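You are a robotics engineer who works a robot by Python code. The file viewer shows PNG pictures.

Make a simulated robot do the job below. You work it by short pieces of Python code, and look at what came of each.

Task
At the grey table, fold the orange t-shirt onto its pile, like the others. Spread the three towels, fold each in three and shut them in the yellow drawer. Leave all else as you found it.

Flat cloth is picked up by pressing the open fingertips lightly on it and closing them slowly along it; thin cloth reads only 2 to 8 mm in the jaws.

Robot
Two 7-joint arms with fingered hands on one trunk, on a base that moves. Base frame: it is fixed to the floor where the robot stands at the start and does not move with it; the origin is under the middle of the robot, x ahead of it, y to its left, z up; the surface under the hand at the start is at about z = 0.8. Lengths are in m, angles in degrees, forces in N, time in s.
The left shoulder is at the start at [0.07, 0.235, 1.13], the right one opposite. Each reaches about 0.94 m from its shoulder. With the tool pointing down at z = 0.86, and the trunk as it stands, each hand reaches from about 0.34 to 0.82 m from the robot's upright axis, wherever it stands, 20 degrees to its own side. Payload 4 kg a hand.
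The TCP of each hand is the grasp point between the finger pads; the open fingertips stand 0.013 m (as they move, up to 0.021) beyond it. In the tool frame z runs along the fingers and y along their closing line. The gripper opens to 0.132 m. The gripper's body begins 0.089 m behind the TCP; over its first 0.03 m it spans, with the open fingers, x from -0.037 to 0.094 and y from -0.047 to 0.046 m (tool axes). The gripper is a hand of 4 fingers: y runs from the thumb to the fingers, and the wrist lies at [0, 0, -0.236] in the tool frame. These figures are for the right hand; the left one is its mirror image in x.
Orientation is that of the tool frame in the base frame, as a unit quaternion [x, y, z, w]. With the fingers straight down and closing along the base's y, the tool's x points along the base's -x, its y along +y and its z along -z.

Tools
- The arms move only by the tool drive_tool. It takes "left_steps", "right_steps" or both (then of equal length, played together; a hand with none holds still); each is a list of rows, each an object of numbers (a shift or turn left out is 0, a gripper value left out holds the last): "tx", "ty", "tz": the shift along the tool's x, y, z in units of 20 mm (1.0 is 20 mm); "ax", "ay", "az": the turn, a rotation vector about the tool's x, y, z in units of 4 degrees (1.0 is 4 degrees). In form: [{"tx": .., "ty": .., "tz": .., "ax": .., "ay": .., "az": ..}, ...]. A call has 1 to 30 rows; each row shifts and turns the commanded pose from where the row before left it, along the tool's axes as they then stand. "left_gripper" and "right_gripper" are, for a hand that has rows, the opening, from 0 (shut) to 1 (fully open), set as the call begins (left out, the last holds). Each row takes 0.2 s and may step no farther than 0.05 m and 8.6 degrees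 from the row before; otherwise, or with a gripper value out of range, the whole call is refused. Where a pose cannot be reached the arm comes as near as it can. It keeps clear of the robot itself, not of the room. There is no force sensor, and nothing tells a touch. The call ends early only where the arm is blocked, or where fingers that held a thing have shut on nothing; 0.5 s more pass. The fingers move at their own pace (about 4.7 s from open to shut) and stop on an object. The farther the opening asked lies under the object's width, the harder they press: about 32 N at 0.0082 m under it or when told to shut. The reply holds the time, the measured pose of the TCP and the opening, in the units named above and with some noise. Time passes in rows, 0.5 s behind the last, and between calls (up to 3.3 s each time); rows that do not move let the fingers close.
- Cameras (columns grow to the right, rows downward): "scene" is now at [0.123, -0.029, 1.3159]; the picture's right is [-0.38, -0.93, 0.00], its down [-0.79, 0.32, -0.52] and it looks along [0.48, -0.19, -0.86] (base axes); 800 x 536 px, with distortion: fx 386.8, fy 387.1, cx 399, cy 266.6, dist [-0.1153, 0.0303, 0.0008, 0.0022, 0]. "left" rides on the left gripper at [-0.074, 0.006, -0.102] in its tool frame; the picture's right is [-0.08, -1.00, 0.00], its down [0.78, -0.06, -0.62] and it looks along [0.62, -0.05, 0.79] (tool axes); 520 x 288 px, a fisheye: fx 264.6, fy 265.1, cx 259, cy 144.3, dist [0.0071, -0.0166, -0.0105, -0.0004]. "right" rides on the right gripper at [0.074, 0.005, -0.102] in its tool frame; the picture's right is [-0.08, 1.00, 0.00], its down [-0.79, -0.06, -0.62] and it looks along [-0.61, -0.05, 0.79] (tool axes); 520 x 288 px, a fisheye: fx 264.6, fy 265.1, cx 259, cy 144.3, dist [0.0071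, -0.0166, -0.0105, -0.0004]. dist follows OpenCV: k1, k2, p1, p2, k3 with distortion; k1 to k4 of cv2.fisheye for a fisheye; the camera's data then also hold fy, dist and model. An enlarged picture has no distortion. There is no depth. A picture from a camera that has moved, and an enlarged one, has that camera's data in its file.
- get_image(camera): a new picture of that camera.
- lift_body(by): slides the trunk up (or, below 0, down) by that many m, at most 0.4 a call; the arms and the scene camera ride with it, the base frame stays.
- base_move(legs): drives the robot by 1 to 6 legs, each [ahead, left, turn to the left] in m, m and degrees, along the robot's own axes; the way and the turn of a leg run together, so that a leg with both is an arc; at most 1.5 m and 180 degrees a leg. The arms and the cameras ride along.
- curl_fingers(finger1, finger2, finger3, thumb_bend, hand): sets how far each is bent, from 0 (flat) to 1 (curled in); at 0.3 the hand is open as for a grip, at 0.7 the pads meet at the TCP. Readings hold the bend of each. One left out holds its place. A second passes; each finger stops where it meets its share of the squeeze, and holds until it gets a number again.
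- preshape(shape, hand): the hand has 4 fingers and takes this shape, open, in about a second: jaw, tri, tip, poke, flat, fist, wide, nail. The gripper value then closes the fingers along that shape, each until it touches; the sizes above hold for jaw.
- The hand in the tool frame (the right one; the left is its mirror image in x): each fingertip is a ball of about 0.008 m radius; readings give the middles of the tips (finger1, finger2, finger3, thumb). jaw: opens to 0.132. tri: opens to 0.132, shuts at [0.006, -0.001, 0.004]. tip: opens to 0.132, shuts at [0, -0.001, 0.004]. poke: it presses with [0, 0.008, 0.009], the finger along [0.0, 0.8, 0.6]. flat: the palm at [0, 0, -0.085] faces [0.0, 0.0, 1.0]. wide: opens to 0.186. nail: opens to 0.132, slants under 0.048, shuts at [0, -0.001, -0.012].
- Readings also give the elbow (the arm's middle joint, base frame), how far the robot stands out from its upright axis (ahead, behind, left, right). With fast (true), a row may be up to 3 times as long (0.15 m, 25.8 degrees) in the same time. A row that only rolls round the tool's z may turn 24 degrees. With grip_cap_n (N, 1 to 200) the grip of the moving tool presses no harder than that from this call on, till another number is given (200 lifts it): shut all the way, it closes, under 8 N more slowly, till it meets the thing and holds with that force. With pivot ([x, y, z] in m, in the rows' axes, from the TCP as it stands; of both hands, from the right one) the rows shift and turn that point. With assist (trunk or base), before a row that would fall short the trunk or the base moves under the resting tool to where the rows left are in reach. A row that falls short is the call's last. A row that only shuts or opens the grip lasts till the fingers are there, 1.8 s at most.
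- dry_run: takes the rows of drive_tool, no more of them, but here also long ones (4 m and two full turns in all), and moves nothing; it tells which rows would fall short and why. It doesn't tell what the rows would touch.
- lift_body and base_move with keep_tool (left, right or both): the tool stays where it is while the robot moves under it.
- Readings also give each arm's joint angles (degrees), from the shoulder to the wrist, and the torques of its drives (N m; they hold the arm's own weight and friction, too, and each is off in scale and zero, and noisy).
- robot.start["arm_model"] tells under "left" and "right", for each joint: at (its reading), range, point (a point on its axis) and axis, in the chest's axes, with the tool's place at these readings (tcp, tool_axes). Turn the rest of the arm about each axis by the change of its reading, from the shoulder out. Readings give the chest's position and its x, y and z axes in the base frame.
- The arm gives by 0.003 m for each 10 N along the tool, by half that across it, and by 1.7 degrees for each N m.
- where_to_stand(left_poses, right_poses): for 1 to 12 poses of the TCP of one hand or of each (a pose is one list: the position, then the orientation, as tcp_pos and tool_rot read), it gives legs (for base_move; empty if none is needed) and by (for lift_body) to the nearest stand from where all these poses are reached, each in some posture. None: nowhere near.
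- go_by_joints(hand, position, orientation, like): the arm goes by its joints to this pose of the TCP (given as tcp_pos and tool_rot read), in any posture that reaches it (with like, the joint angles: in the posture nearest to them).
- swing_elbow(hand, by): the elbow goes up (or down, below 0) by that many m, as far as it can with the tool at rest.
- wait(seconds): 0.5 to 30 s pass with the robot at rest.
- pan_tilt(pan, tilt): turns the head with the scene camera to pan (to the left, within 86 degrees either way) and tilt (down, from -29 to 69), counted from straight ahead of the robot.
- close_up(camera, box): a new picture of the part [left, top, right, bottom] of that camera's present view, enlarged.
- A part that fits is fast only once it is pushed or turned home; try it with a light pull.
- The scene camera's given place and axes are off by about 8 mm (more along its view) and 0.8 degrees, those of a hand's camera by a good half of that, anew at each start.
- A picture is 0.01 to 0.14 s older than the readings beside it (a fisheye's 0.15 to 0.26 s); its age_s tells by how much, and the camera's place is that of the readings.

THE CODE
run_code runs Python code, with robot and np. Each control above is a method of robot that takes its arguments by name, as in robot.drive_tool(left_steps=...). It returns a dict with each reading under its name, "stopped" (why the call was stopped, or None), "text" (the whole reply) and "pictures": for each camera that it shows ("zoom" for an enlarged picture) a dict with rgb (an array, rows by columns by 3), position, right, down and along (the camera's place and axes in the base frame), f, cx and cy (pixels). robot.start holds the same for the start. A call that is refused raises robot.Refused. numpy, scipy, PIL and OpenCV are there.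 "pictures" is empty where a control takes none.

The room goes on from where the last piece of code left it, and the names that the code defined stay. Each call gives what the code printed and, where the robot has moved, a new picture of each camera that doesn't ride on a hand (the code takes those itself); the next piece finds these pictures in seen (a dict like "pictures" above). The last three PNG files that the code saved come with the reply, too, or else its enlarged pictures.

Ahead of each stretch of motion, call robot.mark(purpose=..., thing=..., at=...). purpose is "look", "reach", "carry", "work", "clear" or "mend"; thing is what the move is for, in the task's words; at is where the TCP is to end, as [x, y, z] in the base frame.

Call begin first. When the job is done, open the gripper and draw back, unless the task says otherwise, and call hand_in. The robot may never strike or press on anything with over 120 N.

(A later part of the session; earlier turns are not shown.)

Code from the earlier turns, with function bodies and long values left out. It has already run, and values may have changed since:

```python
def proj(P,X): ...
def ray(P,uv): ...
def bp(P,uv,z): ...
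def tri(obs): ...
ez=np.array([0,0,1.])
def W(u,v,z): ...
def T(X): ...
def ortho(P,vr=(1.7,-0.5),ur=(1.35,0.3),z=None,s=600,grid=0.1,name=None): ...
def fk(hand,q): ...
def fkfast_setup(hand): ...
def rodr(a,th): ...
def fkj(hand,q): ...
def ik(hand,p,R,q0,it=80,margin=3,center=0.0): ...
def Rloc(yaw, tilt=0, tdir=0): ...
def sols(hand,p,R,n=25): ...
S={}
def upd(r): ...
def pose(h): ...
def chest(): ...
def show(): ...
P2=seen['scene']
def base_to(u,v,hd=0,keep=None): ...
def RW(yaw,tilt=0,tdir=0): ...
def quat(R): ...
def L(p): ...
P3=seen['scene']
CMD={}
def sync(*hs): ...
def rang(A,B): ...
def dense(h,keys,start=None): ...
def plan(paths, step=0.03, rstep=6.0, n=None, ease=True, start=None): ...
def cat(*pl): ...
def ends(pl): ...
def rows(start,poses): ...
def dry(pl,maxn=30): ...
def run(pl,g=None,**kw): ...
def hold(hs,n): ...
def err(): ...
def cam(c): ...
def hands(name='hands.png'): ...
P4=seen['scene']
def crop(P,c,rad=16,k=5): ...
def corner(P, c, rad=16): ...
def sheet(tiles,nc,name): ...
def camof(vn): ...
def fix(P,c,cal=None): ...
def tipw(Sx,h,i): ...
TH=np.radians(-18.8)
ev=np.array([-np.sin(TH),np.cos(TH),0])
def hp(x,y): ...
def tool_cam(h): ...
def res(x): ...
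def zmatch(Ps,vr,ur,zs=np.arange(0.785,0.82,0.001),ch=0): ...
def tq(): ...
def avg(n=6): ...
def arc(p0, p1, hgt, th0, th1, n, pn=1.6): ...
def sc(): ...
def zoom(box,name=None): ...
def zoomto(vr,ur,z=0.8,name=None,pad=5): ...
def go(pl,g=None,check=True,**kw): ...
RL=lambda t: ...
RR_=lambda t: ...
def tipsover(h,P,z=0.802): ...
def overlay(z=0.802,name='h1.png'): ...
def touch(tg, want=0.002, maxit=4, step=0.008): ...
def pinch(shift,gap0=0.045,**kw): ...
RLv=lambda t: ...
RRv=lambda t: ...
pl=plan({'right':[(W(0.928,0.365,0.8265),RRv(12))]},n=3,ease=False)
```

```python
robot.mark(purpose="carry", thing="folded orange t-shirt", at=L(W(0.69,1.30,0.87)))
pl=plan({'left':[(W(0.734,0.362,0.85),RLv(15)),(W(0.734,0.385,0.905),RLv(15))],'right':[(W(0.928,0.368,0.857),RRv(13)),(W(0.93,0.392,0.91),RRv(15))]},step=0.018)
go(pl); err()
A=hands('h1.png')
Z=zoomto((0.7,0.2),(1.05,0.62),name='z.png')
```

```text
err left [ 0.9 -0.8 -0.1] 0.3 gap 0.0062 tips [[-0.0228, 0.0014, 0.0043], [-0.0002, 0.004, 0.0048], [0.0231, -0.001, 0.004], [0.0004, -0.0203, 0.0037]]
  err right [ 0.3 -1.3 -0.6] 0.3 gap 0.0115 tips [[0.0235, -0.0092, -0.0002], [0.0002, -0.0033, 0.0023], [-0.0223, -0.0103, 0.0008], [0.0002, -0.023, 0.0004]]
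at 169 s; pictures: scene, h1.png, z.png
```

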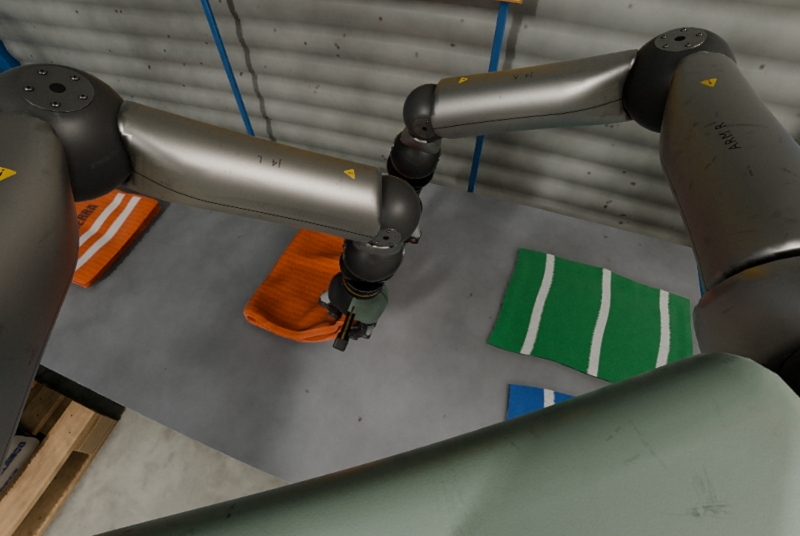

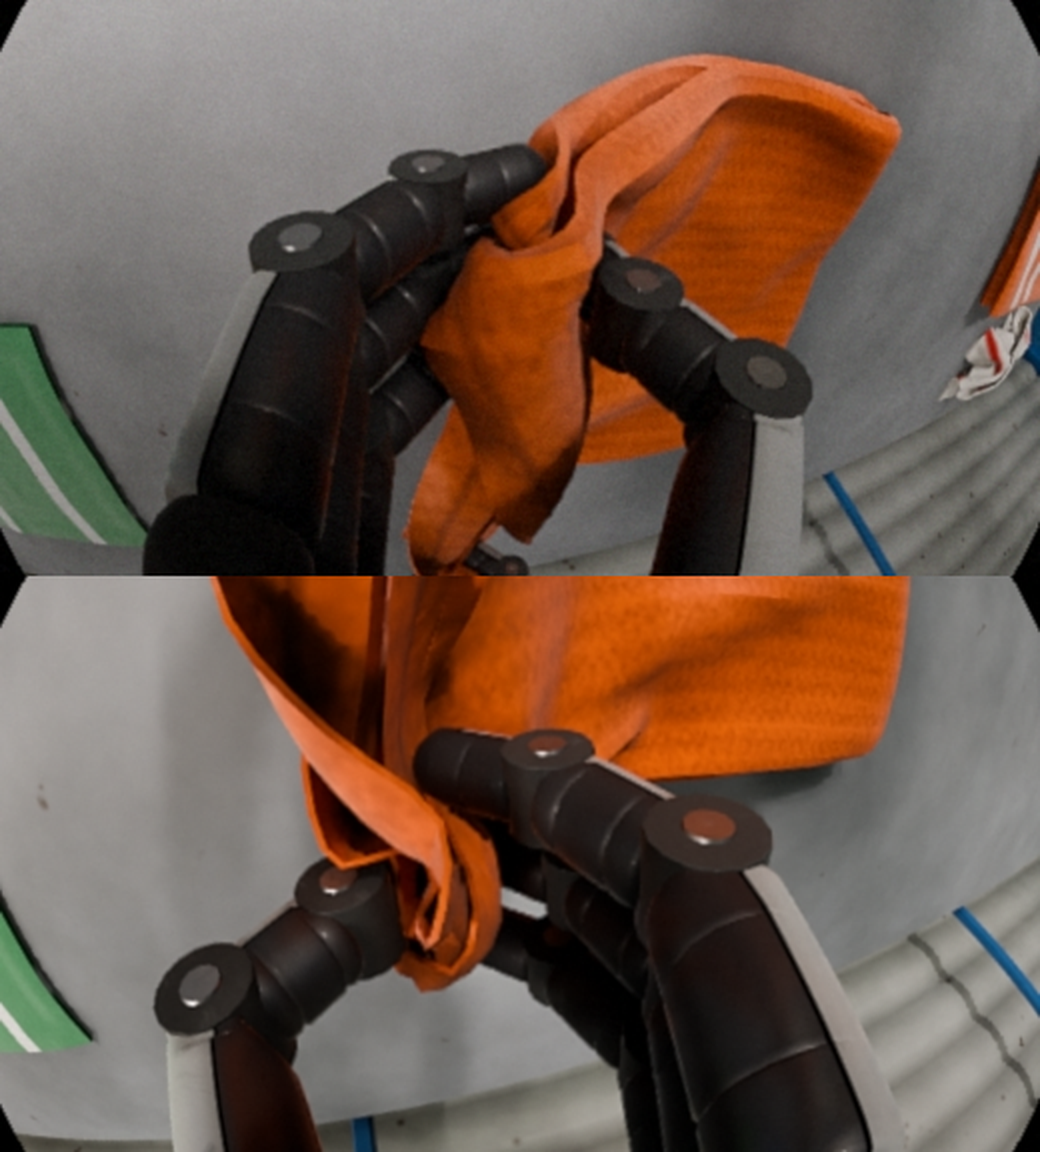

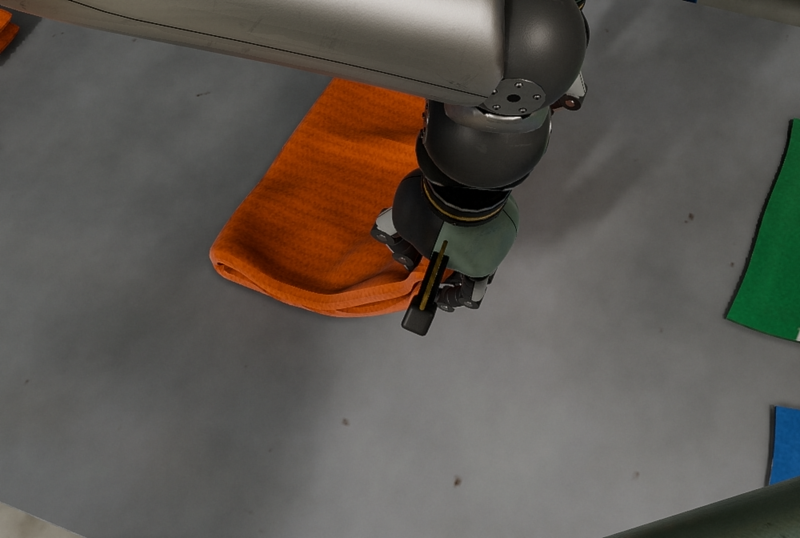

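```python
F2=fix(P2,'scene'); F3=fix(P3,'scene'); F4=fix(P4,'scene')
print('pallet',T(bp(F2,[[299,345],[232,378]],0.0)),T(bp(F4,[[215,500],[0,483]],0.144)),'leg',T(bp(F4,[[206,468]],0)),T(bp(F2,[[312,325]],0)))
def stand_tf(u,v,hd):
    # maps world poses at a future stand to the same robot-relative poses at the present stand
    x,y,h=S['robot x, y, heading']; Ra=rodr(ez,np.radians(h)-TH-np.radians(hd)); o=np.array([x,y,0]); f=W(u,v,0)
    return lambda p,R:(o+Ra@(p-f),Ra@R)
def drykeys(paths,**kw):
    pl=plan(paths,**kw); N=len(next(iter(pl.values()))); idx=np.unique(np.linspace(0,N-1,min(N,30)).round().astype(int))
    r=robot.dry_run(**{h+'_steps':rows(CMD[h],[v[i] for i in idx]) for h,v in pl.items()})
    return ' | '.join(l for l in r['text'].split('\n') if 'fingertips' not in l)
uL,uR=0.684,0.878
lay={'left':[(W(uL,1.02,1.135),RLv(0)),(W(uL,1.04,1.085),RLv(0)),(W(uL,1.15,0.975),RLv(-10)),(W(uL,1.275,0.875),RLv(-20))],'right':[(W(uR,1.025,1.135),RRv(0)),(W(uR,1.045,1.085),RRv(0)),(W(uR,1.155,0.975),RRv(-10)),(W(uR,1.28,0.878),RRv(-20))]}
for st in [(0.34,0.87,45),(0.36,0.90,45),(0.36,0.90,55),(0.35,0.88,55),(0.37,0.92,50)]:
    tf=stand_tf(*st)
    up={'left':[(W(0.734,0.43,1.02),RLv(10))],'right':[(W(0.93,0.437,1.025),RRv(10))]}
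    print(st,drykeys({h:up[h]+[tf(*k) for k in lay[h]] for h in lay}))
```

```text
pallet [[ 0.3904  1.3686 -0.    ]
 [ 0.0343  1.3841 -0.    ]] [[0.3827 1.3233 0.144 ]
 [0.3864 2.1393 0.144 ]] leg [[0.5042 1.4536 0.    ]] [[0.5067 1.4477 0.    ]]
(0.34, 0.87, 45) right hand would fall short: row 25, 26, 27, 28 (row 25: joint 3 at its end (1 is at the shoulder); short by 0.007 m and 1.0 degrees; the last pose is in reach with the trunk moved by -0.2 m; with assist the robot looks for a place from which the rows are in reach)
(0.36, 0.9, 45) right hand would fall short: row 27, 28 (row 27: joint 3 at its end (1 is at the shoulder); short by 0.024 m and 2.0 degrees; no clear posture reaches the last pose from here; it does with the base 0.1 m ahead and 0.0 to the left; it does with the tool turned by [13.0, -7.0, 0.0] degrees about the base axes; with assist the robot looks for a place from which the rows are in reach)
(0.36, 0.9, 55) every row is in reach
(0.35, 0.88, 55) right hand would fall short: row 29, 30 (row 29: joint 3 at its end (1 is at the shoulder); short by 0.009 m and 1.0 degrees; another posture of the arm reaches the last pose; with assist the robot looks for a place from which the rows are in reach)
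(0.37, 0.92, 50) every row is in reach
at 169 s; pictures: scene
```

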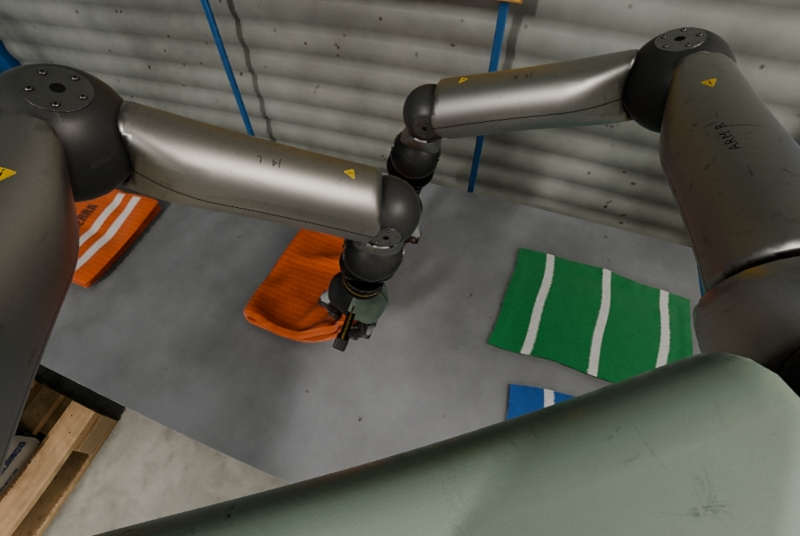

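```python
pl=plan({'left':[(W(0.73,0.435,1.02),RLv(8)),(W(0.70,0.465,1.10),RLv(2)),(W(0.686,0.47,1.14),RLv(0))],'right':[(W(0.926,0.442,1.025),RRv(8)),(W(0.896,0.477,1.103),RRv(2)),(W(0.882,0.482,1.143),RRv(0))]},step=0.025)
go(pl); show(); err()
A=hands('h1.png')
Z=zoomto((0.8,0.3),(1.0,0.62),z=0.92,name='z.png',pad=60)
```

```text
t 172.9 base uv [0.3678 0.1418] hd 35.1 chest z 1.3174 out [0.67, 0.29, 0.42, 0.3]
  left [0.6865 0.4694 1.14  ] y [-0.   -1.   -0.01] z [-0.    0.01 -1.  ] gap 0.0062 q [129.3, 23.4, -112.2, 116.1, -69.6, 29.6, 56.1] elb [0.44 0.62 1.52]
  right [0.8824 0.4809 1.1422] y [0.01 1.   0.  ] z [-0.  0. -1.] gap 0.0115 q [121.1, -1.3, -123.3, 65.7, -72.1, 41.9, 99.4] elb [0.79 0.19 1.48]
  err left [ 0.5 -0.6  0. ] 0.4 gap 0.0062 tips [[-0.0228, 0.0014, 0.0043], [-0.0002, 0.0045, 0.0058], [0.0231, -0.001, 0.004], [-0.0001, -0.0187, 0.0027]]
  err right [ 0.4 -1.1 -0.8] 0.4 gap 0.0115 tips [[0.0229, -0.0111, 0.0], [0.0002, -0.0033, 0.0023], [-0.0223, -0.0103, 0.0008], [0.0002, -0.023, 0.0004]]
at 173 s; pictures: scene, h1.png, z.png
```

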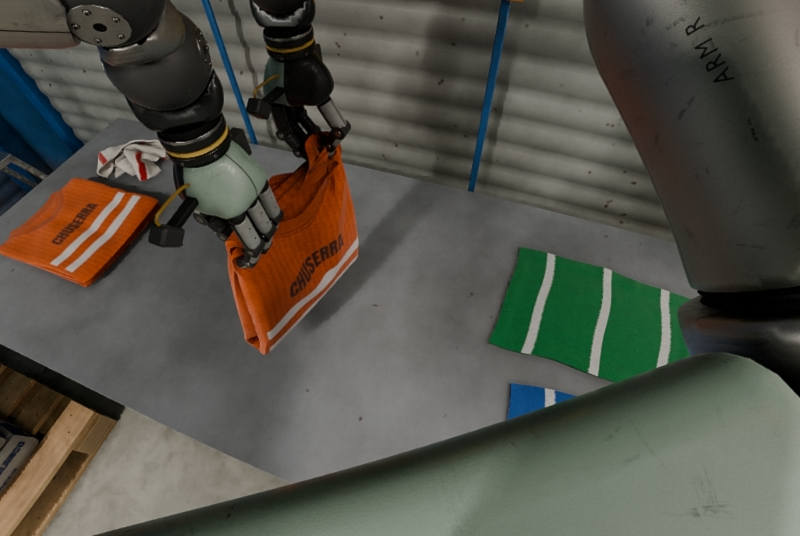

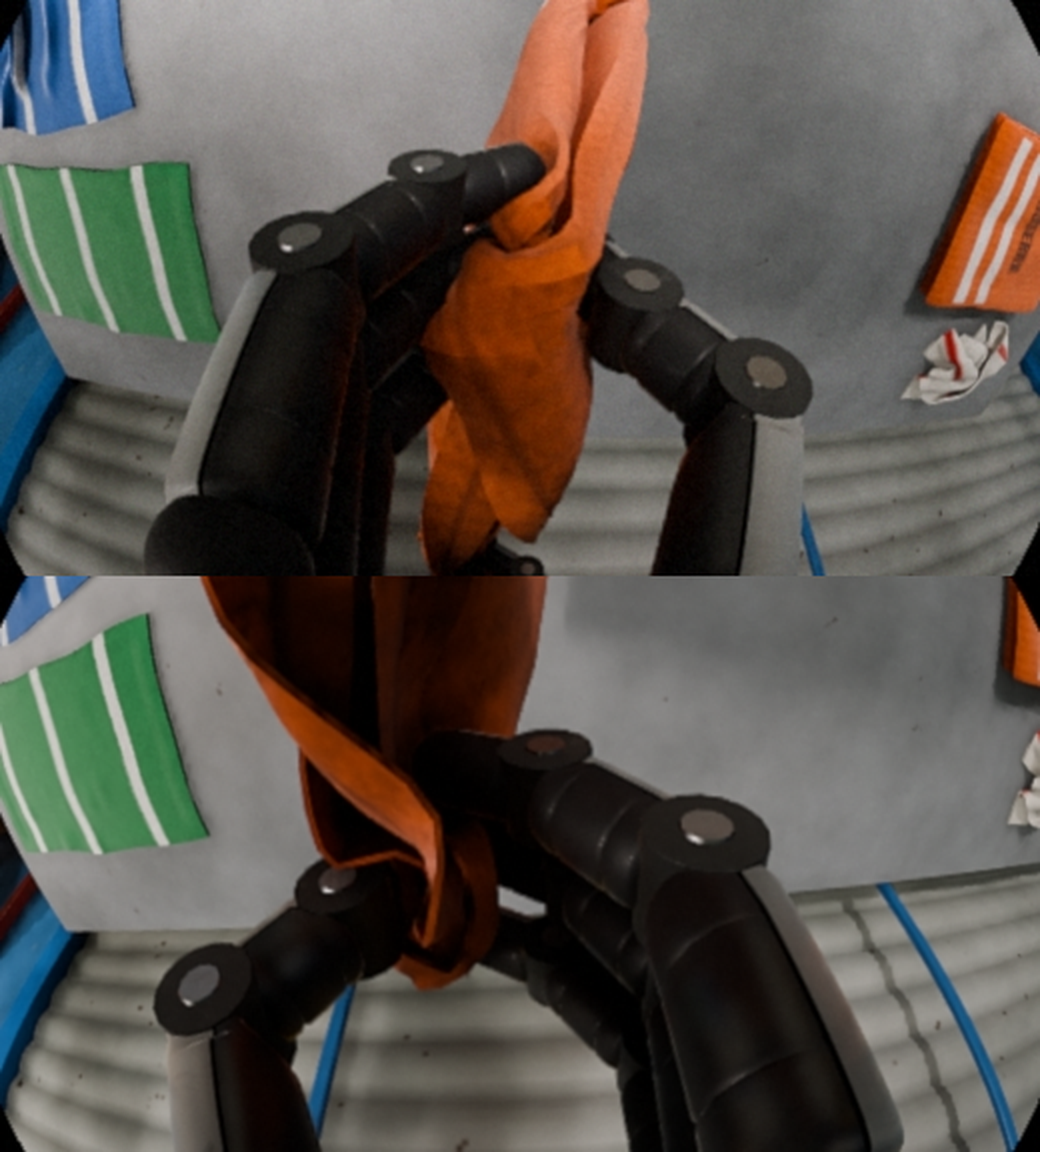

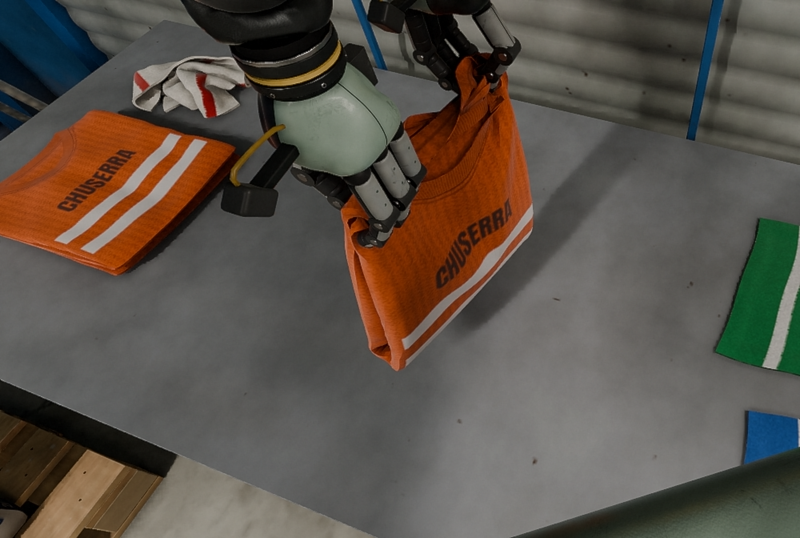

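```python
def onv(P,uv,v):
    d=ray(P,[uv])[0]; o=np.asarray(P['position']); return T(o+d*(v-o@ev)/(d@ev))
for v in(0.46,0.475): print(onv(Z,(397,371),v),onv(Z,(533,232),v))
base_to(0.368,0.69,35); show()
base_to(0.37,0.92,50,keep='both'); sync(); show()
upd(robot.pan_tilt(pan=-10,tilt=56))
A=hands('h1.png')
```

```text
[0.6085 0.46   0.9807] [0.9318 0.46   0.8031]
[0.6161 0.475  0.9502] [0.9579 0.475  0.7623]
t 176.6 base uv [0.3711 0.6919] hd 34.5 chest z 1.3172 out [0.67, 0.29, 0.42, 0.3]
  left [0.692  1.0125 1.1409] y [-0.01 -1.    0.  ] z [-0. -0. -1.] gap 0.0062 q [129.3, 23.7, -112.1, 116.3, -69.4, 29.6, 55.9] elb [0.45 1.17 1.52]
  right [0.8881 1.0238 1.1435] y [0.01 1.   0.  ] z [-0.  0. -1.] gap 0.0115 q [121.1, -1.2, -123.2, 65.8, -72.2, 41.8, 99.5] elb [0.8  0.74 1.48]
t 181.5 base uv [0.3753 0.8919] hd 48.3 chest z 1.3171 out [0.5, 0.29, 0.3, 0.58]
  left [0.6939 1.0124 1.1404] y [-0. -1.  0.] z [-0.01 -0.   -1.  ] gap 0.0062 q [128.9, -12.8, -94.3, 104.6, -65.8, 33.1, 74.7] elb [0.5  1.22 1.52]
  right [0.8895 1.0229 1.1425] y [0.01 1.   0.01] z [-0.    0.01 -1.  ] gap 0.0115 q [137.4, 54.6, -123.2, 121.8, -82.4, 25.5, 110.1] elb [0.91 0.73 1.47]
at 183 s; pictures: scene, h1.png
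```

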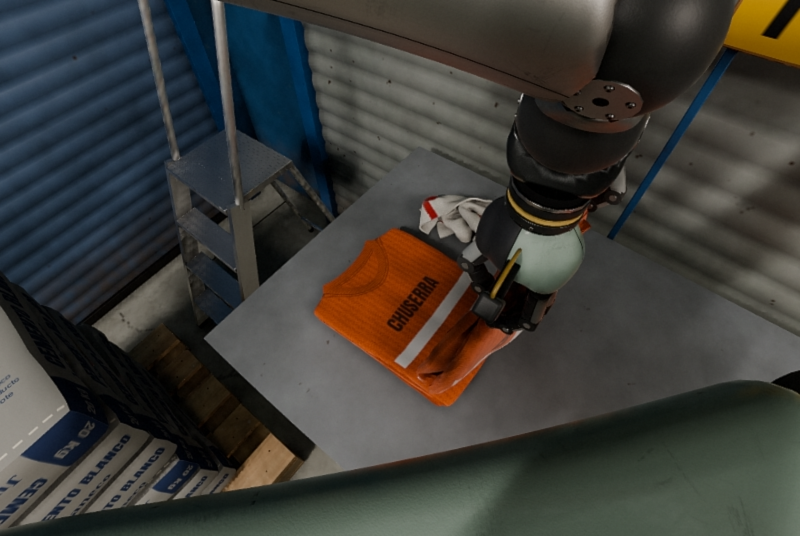

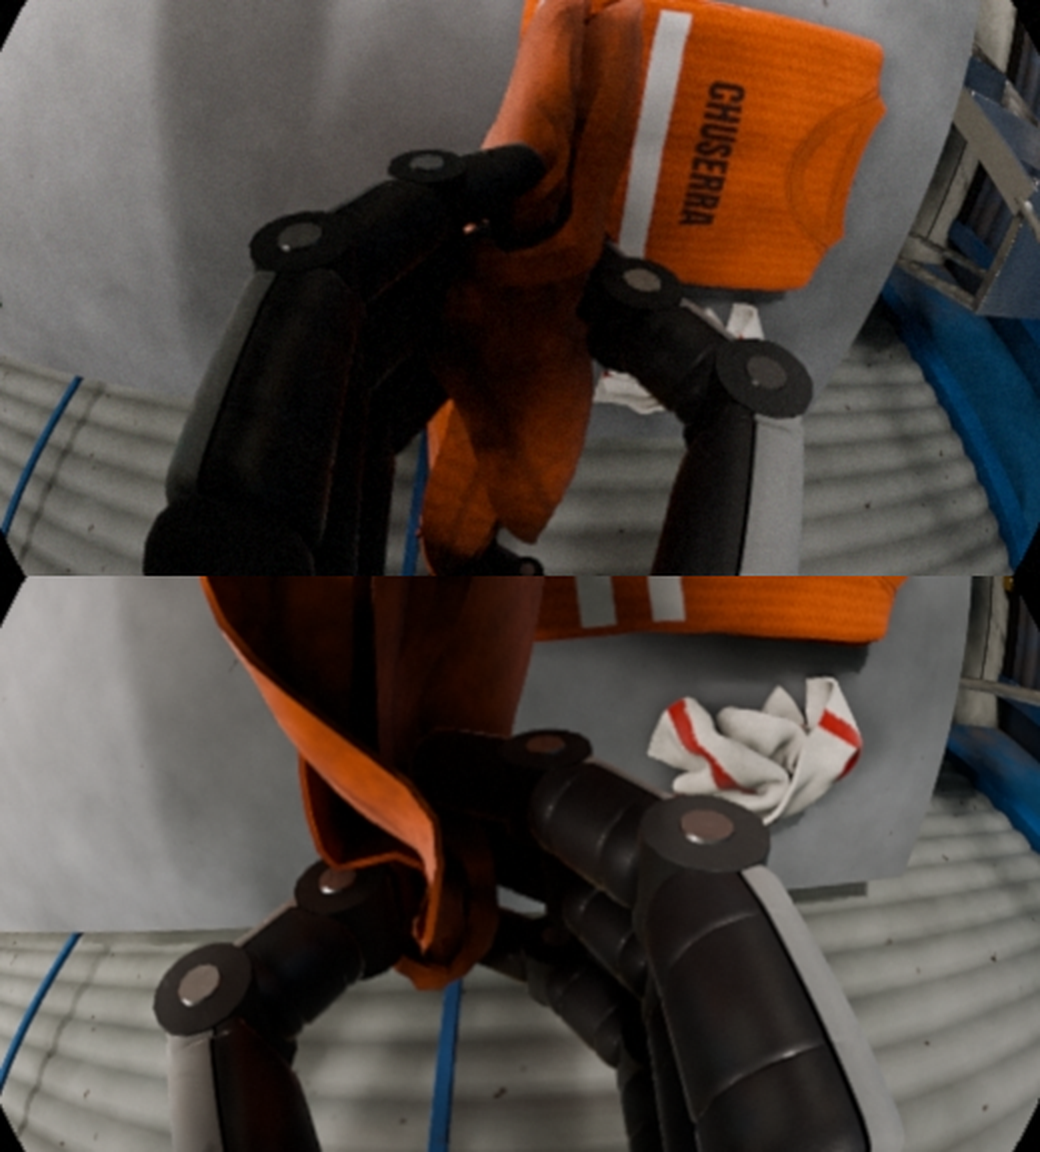

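```python
Zp=Z; Zc=zoom([360,250,560,420],'z.png')
X,e=tri([(dict(Zp,position=np.asarray(Zp['position'])+pose('left')[0]-W(0.6865,0.4694,1.14)),(397,371)),(fix(A[0],'left'),hp(592,3))]); print(T(X),e)
Zs=dict(Zp,position=np.asarray(Zp['position'])+pose('left')[0]-W(0.6865,0.4694,1.14))
for z in(0.84,0.86,0.88,0.9): print(z,T(bp(Zs,[(397,371),(533,232),(404,343),(531,208)],z)).round(3).tolist())
lay={'left':[(W(uL,1.02,1.11),RLv(0)),(W(uL,1.06,1.06),RLv(0)),(W(uL,1.15,0.975),RLv(-8)),(W(uL,1.275,0.875),RLv(-15))],'right':[(W(uR,1.03,1.11),RRv(0)),(W(uR,1.07,1.06),RRv(0)),(W(uR,1.16,0.975),RRv(-8)),(W(uR,1.285,0.878),RRv(-15))]}
print(drykeys(lay))
```

```text
[0.6564 1.0727 0.8362] [0.0052117422483594624, 0.005211742248359372]
0.84 [[0.651, 1.073, 0.84], [0.916, 0.99, 0.84], [0.688, 1.084, 0.84], [0.958, 1.011, 0.84]]
0.86 [[0.646, 1.063, 0.86], [0.903, 0.983, 0.86], [0.682, 1.074, 0.86], [0.944, 1.003, 0.86]]
0.88 [[0.641, 1.053, 0.88], [0.89, 0.975, 0.88], [0.676, 1.064, 0.88], [0.93, 0.995, 0.88]]
0.9 [[0.636, 1.043, 0.9], [0.877, 0.968, 0.9], [0.67, 1.054, 0.9], [0.916, 0.987, 0.9]]
right hand would fall short: row 15 (row 15: joint 3 at its end (1 is at the shoulder); short by 0.006 m and 0.0 degrees; no clear posture reaches the last pose from here; it does with the base 0.1 m ahead and 0.0 to the left; it does with the tool turned by [14.0, -5.0, 0.0] degrees about the base axes; with assist the robot looks for a place from which the rows are in reach)
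at 183 s; pictures: scene, z.png
```

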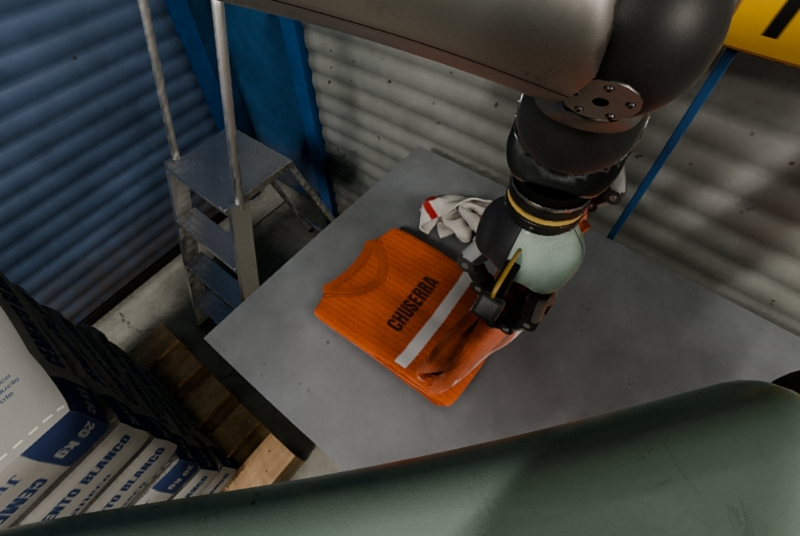

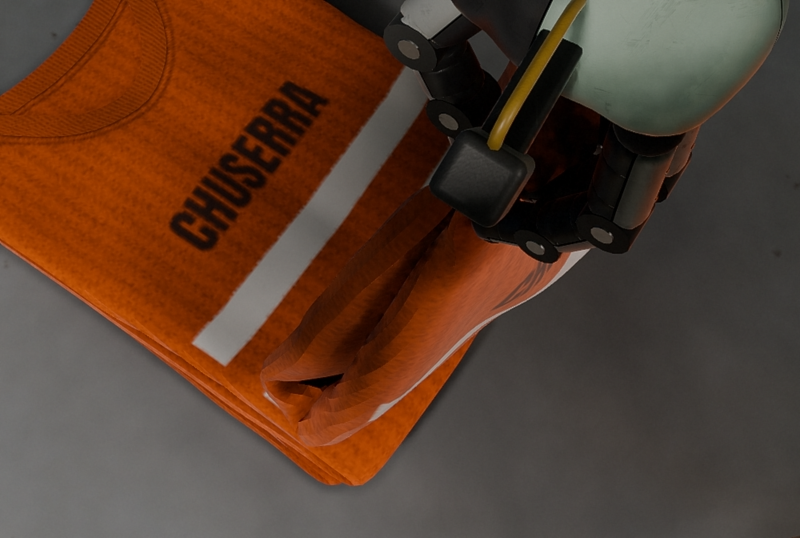

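```python
lay={'left':[(W(uL,0.995,1.112),RLv(0)),(W(uL,1.05,1.092),RLv(-2)),(W(uL,1.14,1.035),RLv(-6)),(W(uL,1.215,0.955),RLv(-10)),(W(uL,1.255,0.885),RLv(-12))],'right':[(W(uR,1.015,1.115),RRv(0)),(W(uR,1.072,1.097),RRv(-2)),(W(uR,1.165,1.04),RRv(-6)),(W(uR,1.24,0.958),RRv(-10)),(W(uR,1.28,0.888),RRv(-10))]}
go(plan(lay,step=0.022)); show(); err()
A=hands('h1.png')
Z=zoomto((1.42,0.95),(1.0,0.58),z=0.84,name='z.png'); ortho(Z,vr=(1.45,0.9),ur=(1.0,0.55),z=0.85,s=1600,grid=0.05,name='o.png');
```

```text
t 187.1 base uv [0.3753 0.8918] hd 48.3 chest z 1.3171 out [0.72, 0.29, 0.34, 0.3]
  left [0.6841 1.2567 0.8855] y [ 0.   -0.98  0.2 ] z [ 0.   -0.2  -0.98] gap 0.0062 q [99.8, 9.3, -127.9, 92.9, -46.4, 17.2, 36.1] elb [0.45 1.38 1.36]
  right [0.8774 1.2816 0.8887] y [-0.    0.98 -0.17] z [ 0.   -0.17 -0.98] gap 0.0115 q [92.1, -1.5, -131.6, 48.1, -68.9, 29.9, 99.9] elb [0.8  1.07 1.31]
  err left [0.1 1.7 0.5] 0.3 gap 0.0062 tips [[-0.0228, 0.0014, 0.0043], [-0.0002, 0.0045, 0.0058], [0.0231, -0.001, 0.004], [-0.0001, -0.0187, 0.0027]]
  err right [-0.6  1.6  0.7] 0.3 gap 0.0115 tips [[0.0228, -0.011, -0.0011], [0.0002, -0.0033, 0.0023], [-0.0222, -0.0104, 0.0001], [0.0002, -0.023, 0.0004]]
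at 187 s; pictures: scene, h1.png, z.png, o.png
```

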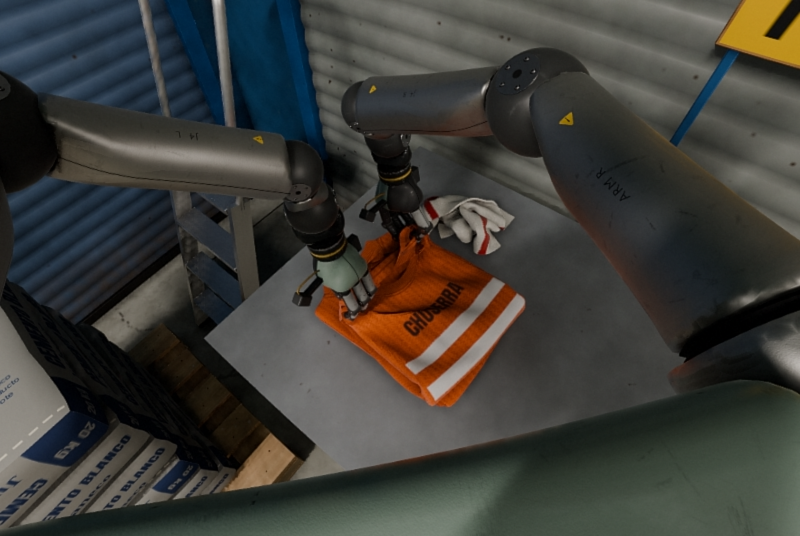

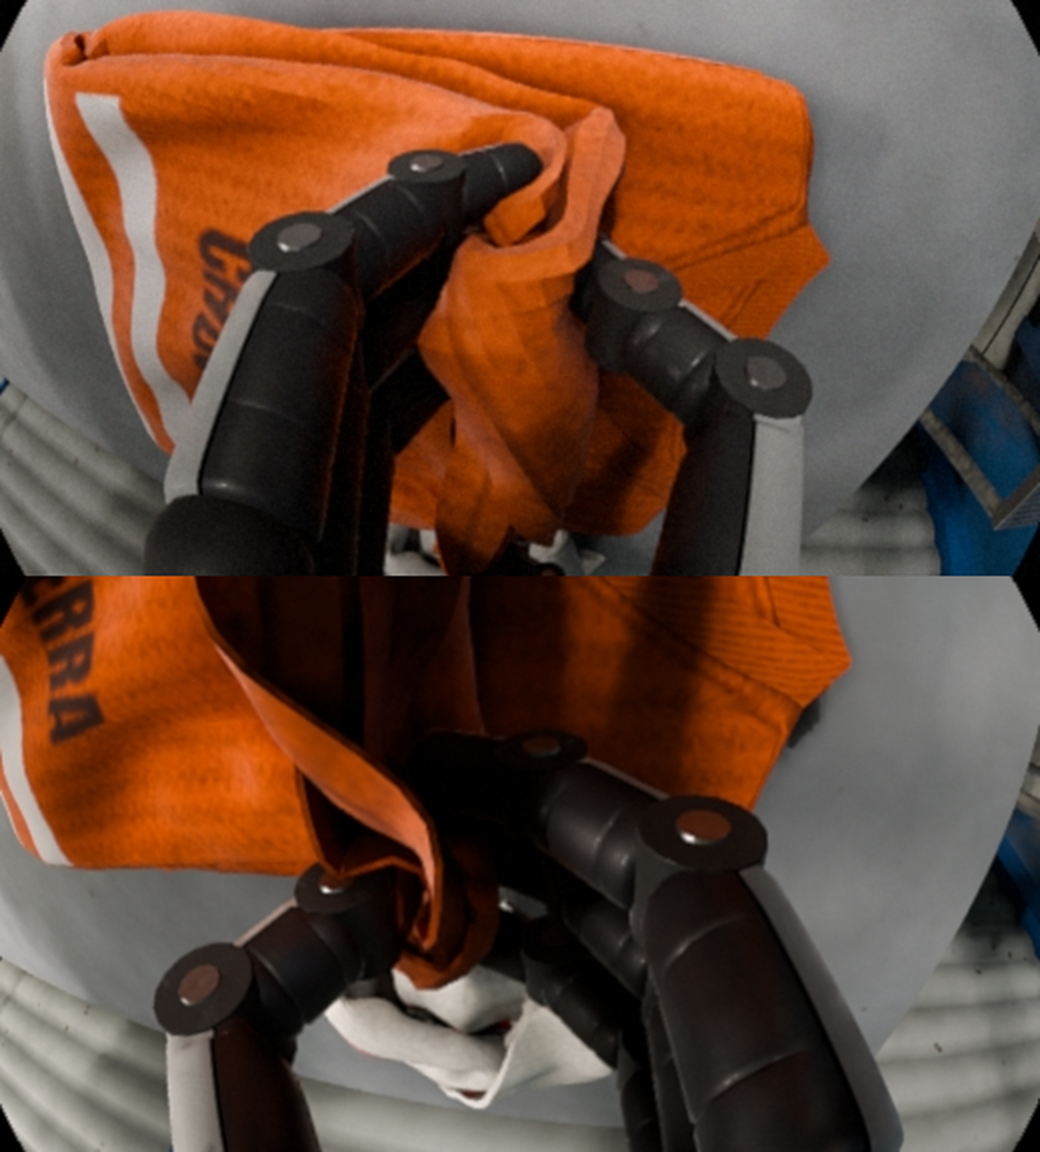

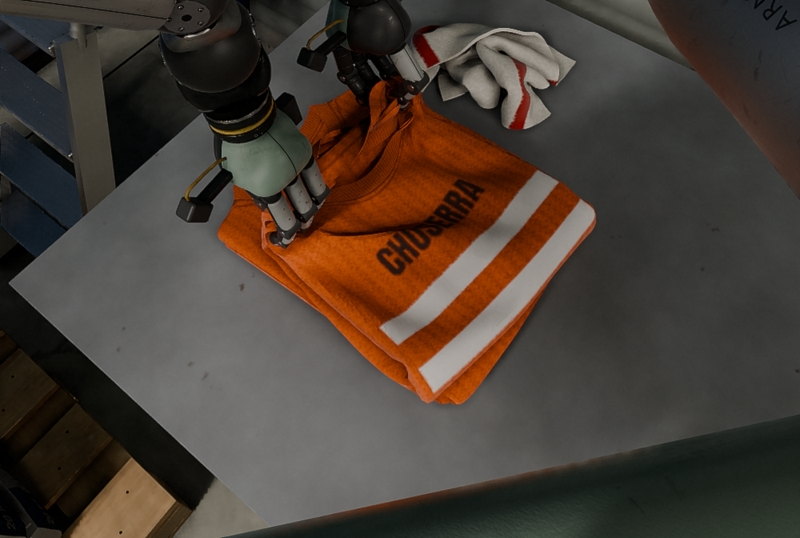

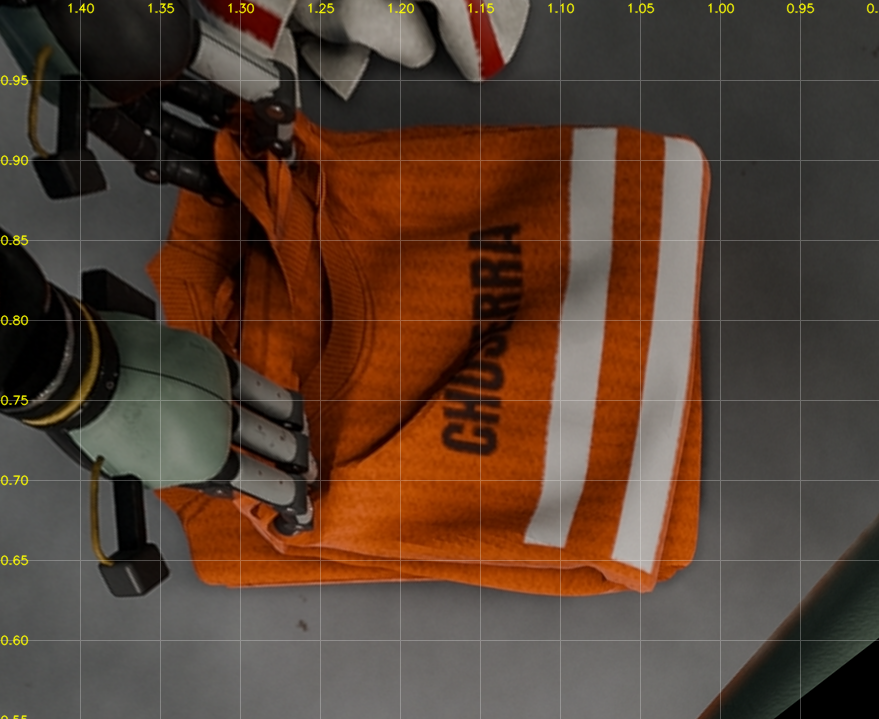

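```python
pl=plan({'left':[(W(0.68,1.266,0.875),RLv(-8))],'right':[(W(0.88,1.312,0.878),RRv(-4))]},step=0.012)
go(pl)
Z=zoomto((1.42,0.95),(1.0,0.58),z=0.84); ortho(Z,vr=(1.45,0.9),ur=(1.0,0.55),z=0.85,s=1600,grid=0.05,name='o.png')
robot.mark(purpose="clear", thing="folded orange t-shirt", at=L(W(0.68,1.28,0.885)))
pl=plan({'left':[(W(0.68,1.285,0.885),RLv(2))],'right':[(W(0.88,1.33,0.888),RRv(4))]},n=11,ease=False)
go(pl,g={'left':0.07,'right':0.07}); show(); err()
A=overlay(0.85)
Z=zoomto((1.42,0.95),(1.0,0.58),z=0.84,name='z.png')
```

```text
t 192.2 base uv [0.3753 0.8918] hd 48.3 chest z 1.3167 out [0.74, 0.29, 0.32, 0.33]
  left [0.6797 1.2861 0.8854] y [ 0.   -1.   -0.04] z [-0.    0.04 -1.  ] gap 0.0701 q [100.7, 6.3, -127.0, 95.4, -54.8, 5.5, 39.5] elb [0.46 1.37 1.36]
  right [0.8793 1.3315 0.888 ] y [-0.    1.    0.07] z [ 0.    0.07 -1.  ] gap 0.0694 q [90.9, 6.2, -120.5, 55.1, -60.7, 16.5, 102.0] elb [0.84 1.04 1.31]
  err left [-0.3  1.1  0.4] 0.2 gap 0.0701 tips [[-0.0226, 0.0429, 0.0055], [-0.0002, 0.0437, 0.0049], [0.0233, 0.0436, 0.0052], [-0.0006, -0.0449, 0.0042]]
  err right [-0.7  1.5  0. ] 0.2 gap 0.0694 tips [[0.023, 0.0428, 0.0048], [0.0003, 0.0433, 0.0045], [-0.0228, 0.0427, 0.0049], [0.0, -0.044, 0.0043]]
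at 192 s; pictures: scene, o.png, h1.png, z.png
```

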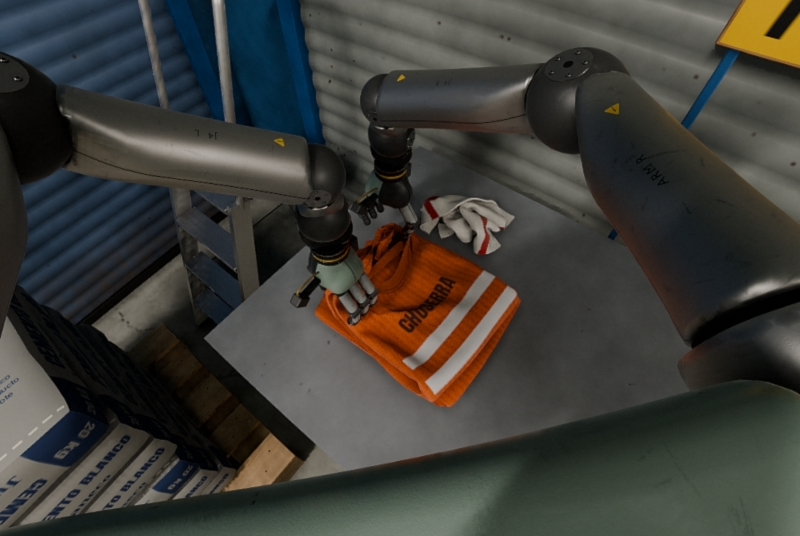

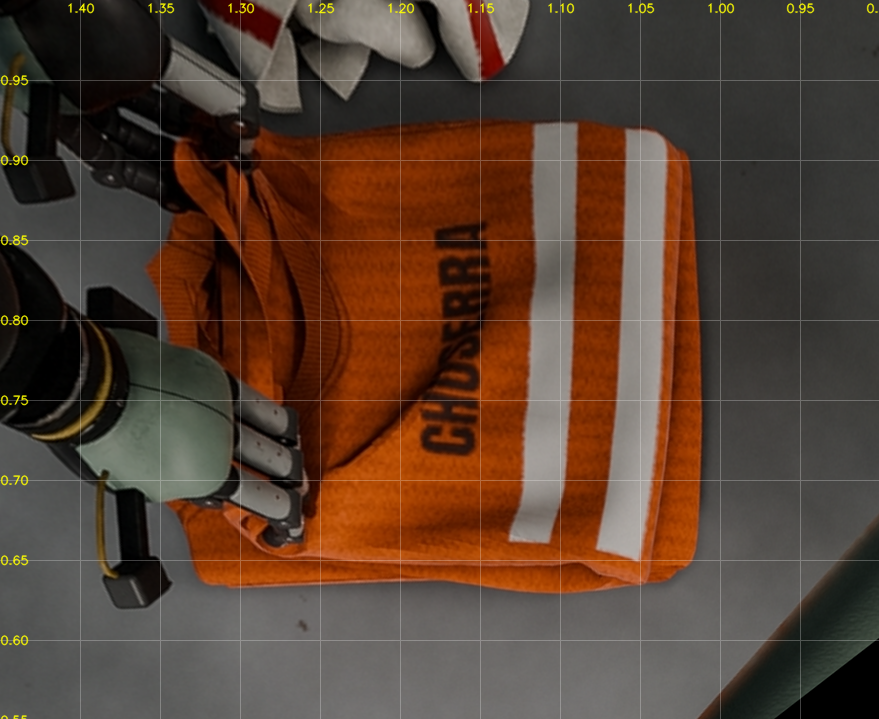

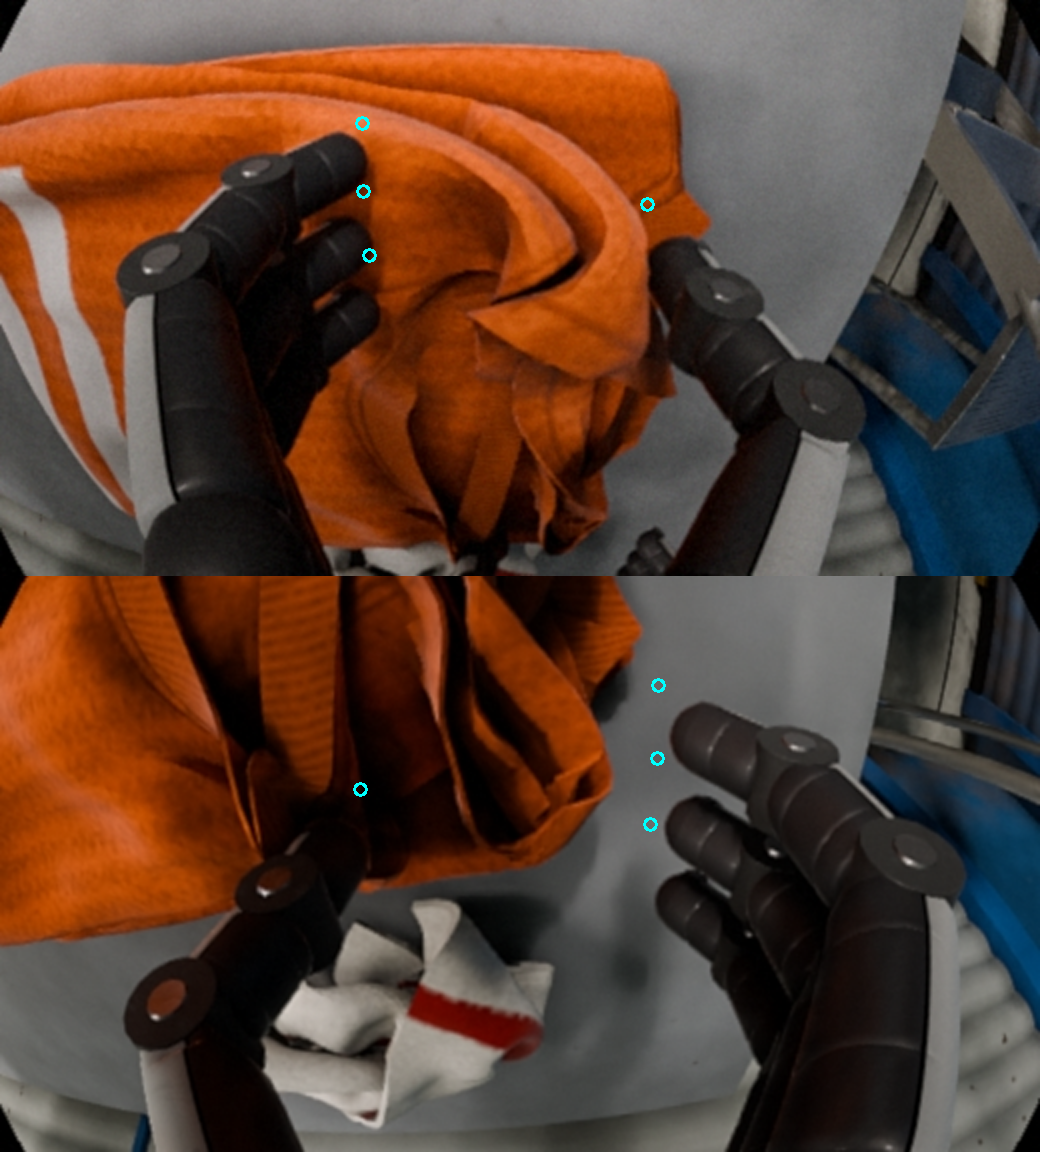

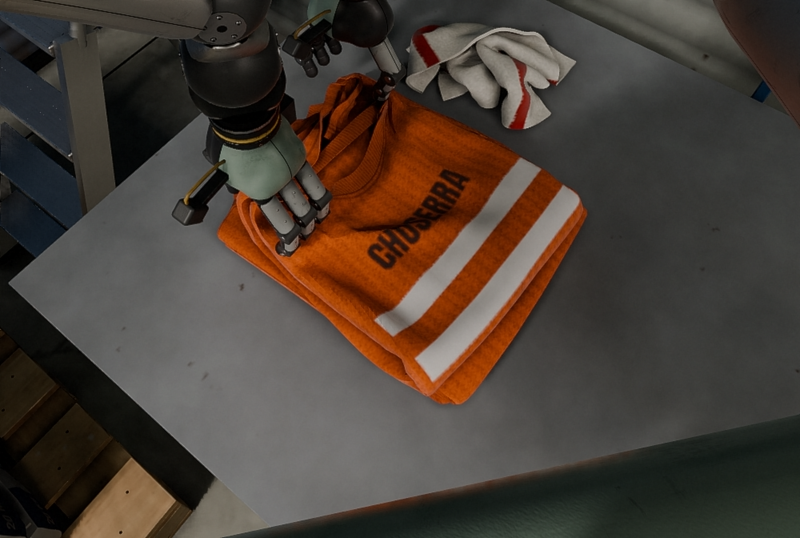

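```python
robot.mark(purpose="work", thing="orange t-shirt, smooth the collar end on the pile", at=L(W(0.67,1.40,0.875)))
def dig(u,v,zb,t,half=0.043):
    a=np.radians(t); return W(u,v+half*np.cos(a)-0.005*np.sin(a),zb+0.008+0.005*np.cos(a)+half*np.sin(a))
pl=plan({'left':[(dig(0.68,1.245,0.858,10),RLv(10)),(dig(0.677,1.29,0.853,16),RLv(16)),(dig(0.672,1.35,0.847,20),RLv(20)),(dig(0.672,1.37,0.855,20),RLv(20)),(dig(0.66,1.35,0.93,15),RLv(15))],
         'right':[(dig(0.882,1.283,0.866,12),RRv(12)),(dig(0.884,1.305,0.858,18),RRv(18)),(dig(0.886,1.36,0.852,24),RRv(24)),(dig(0.886,1.378,0.86,24),RRv(24)),(dig(0.89,1.35,0.935,18),RRv(18))]},step=0.016)
go(pl); show()
A=hands('h1.png')
Z=zoomto((1.42,0.95),(1.0,0.58),z=0.84,name='z.png'); ortho(Z,vr=(1.45,0.9),ur=(1.0,0.55),z=0.85,s=1600,grid=0.05,name='o.png');
```

```text
t 196.0 base uv [0.3753 0.8917] hd 48.3 chest z 1.3186 out [0.78, 0.29, 0.38, 0.36]
  left [0.6594 1.3916 0.9546] y [-0.   -0.97 -0.26] z [-0.    0.26 -0.97] gap 0.0704 q [104.0, 15.1, -120.5, 96.9, -69.9, -2.7, 31.8] elb [0.42 1.39 1.39]
  right [0.8886 1.3909 0.9622] y [-0.    0.95  0.31] z [ 0.    0.31 -0.95] gap 0.0701 q [95.2, 12.4, -113.8, 62.0, -53.7, 11.2, 103.4] elb [0.86 1.01 1.34]
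at 196 s; pictures: scene, h1.png, z.png, o.png
```

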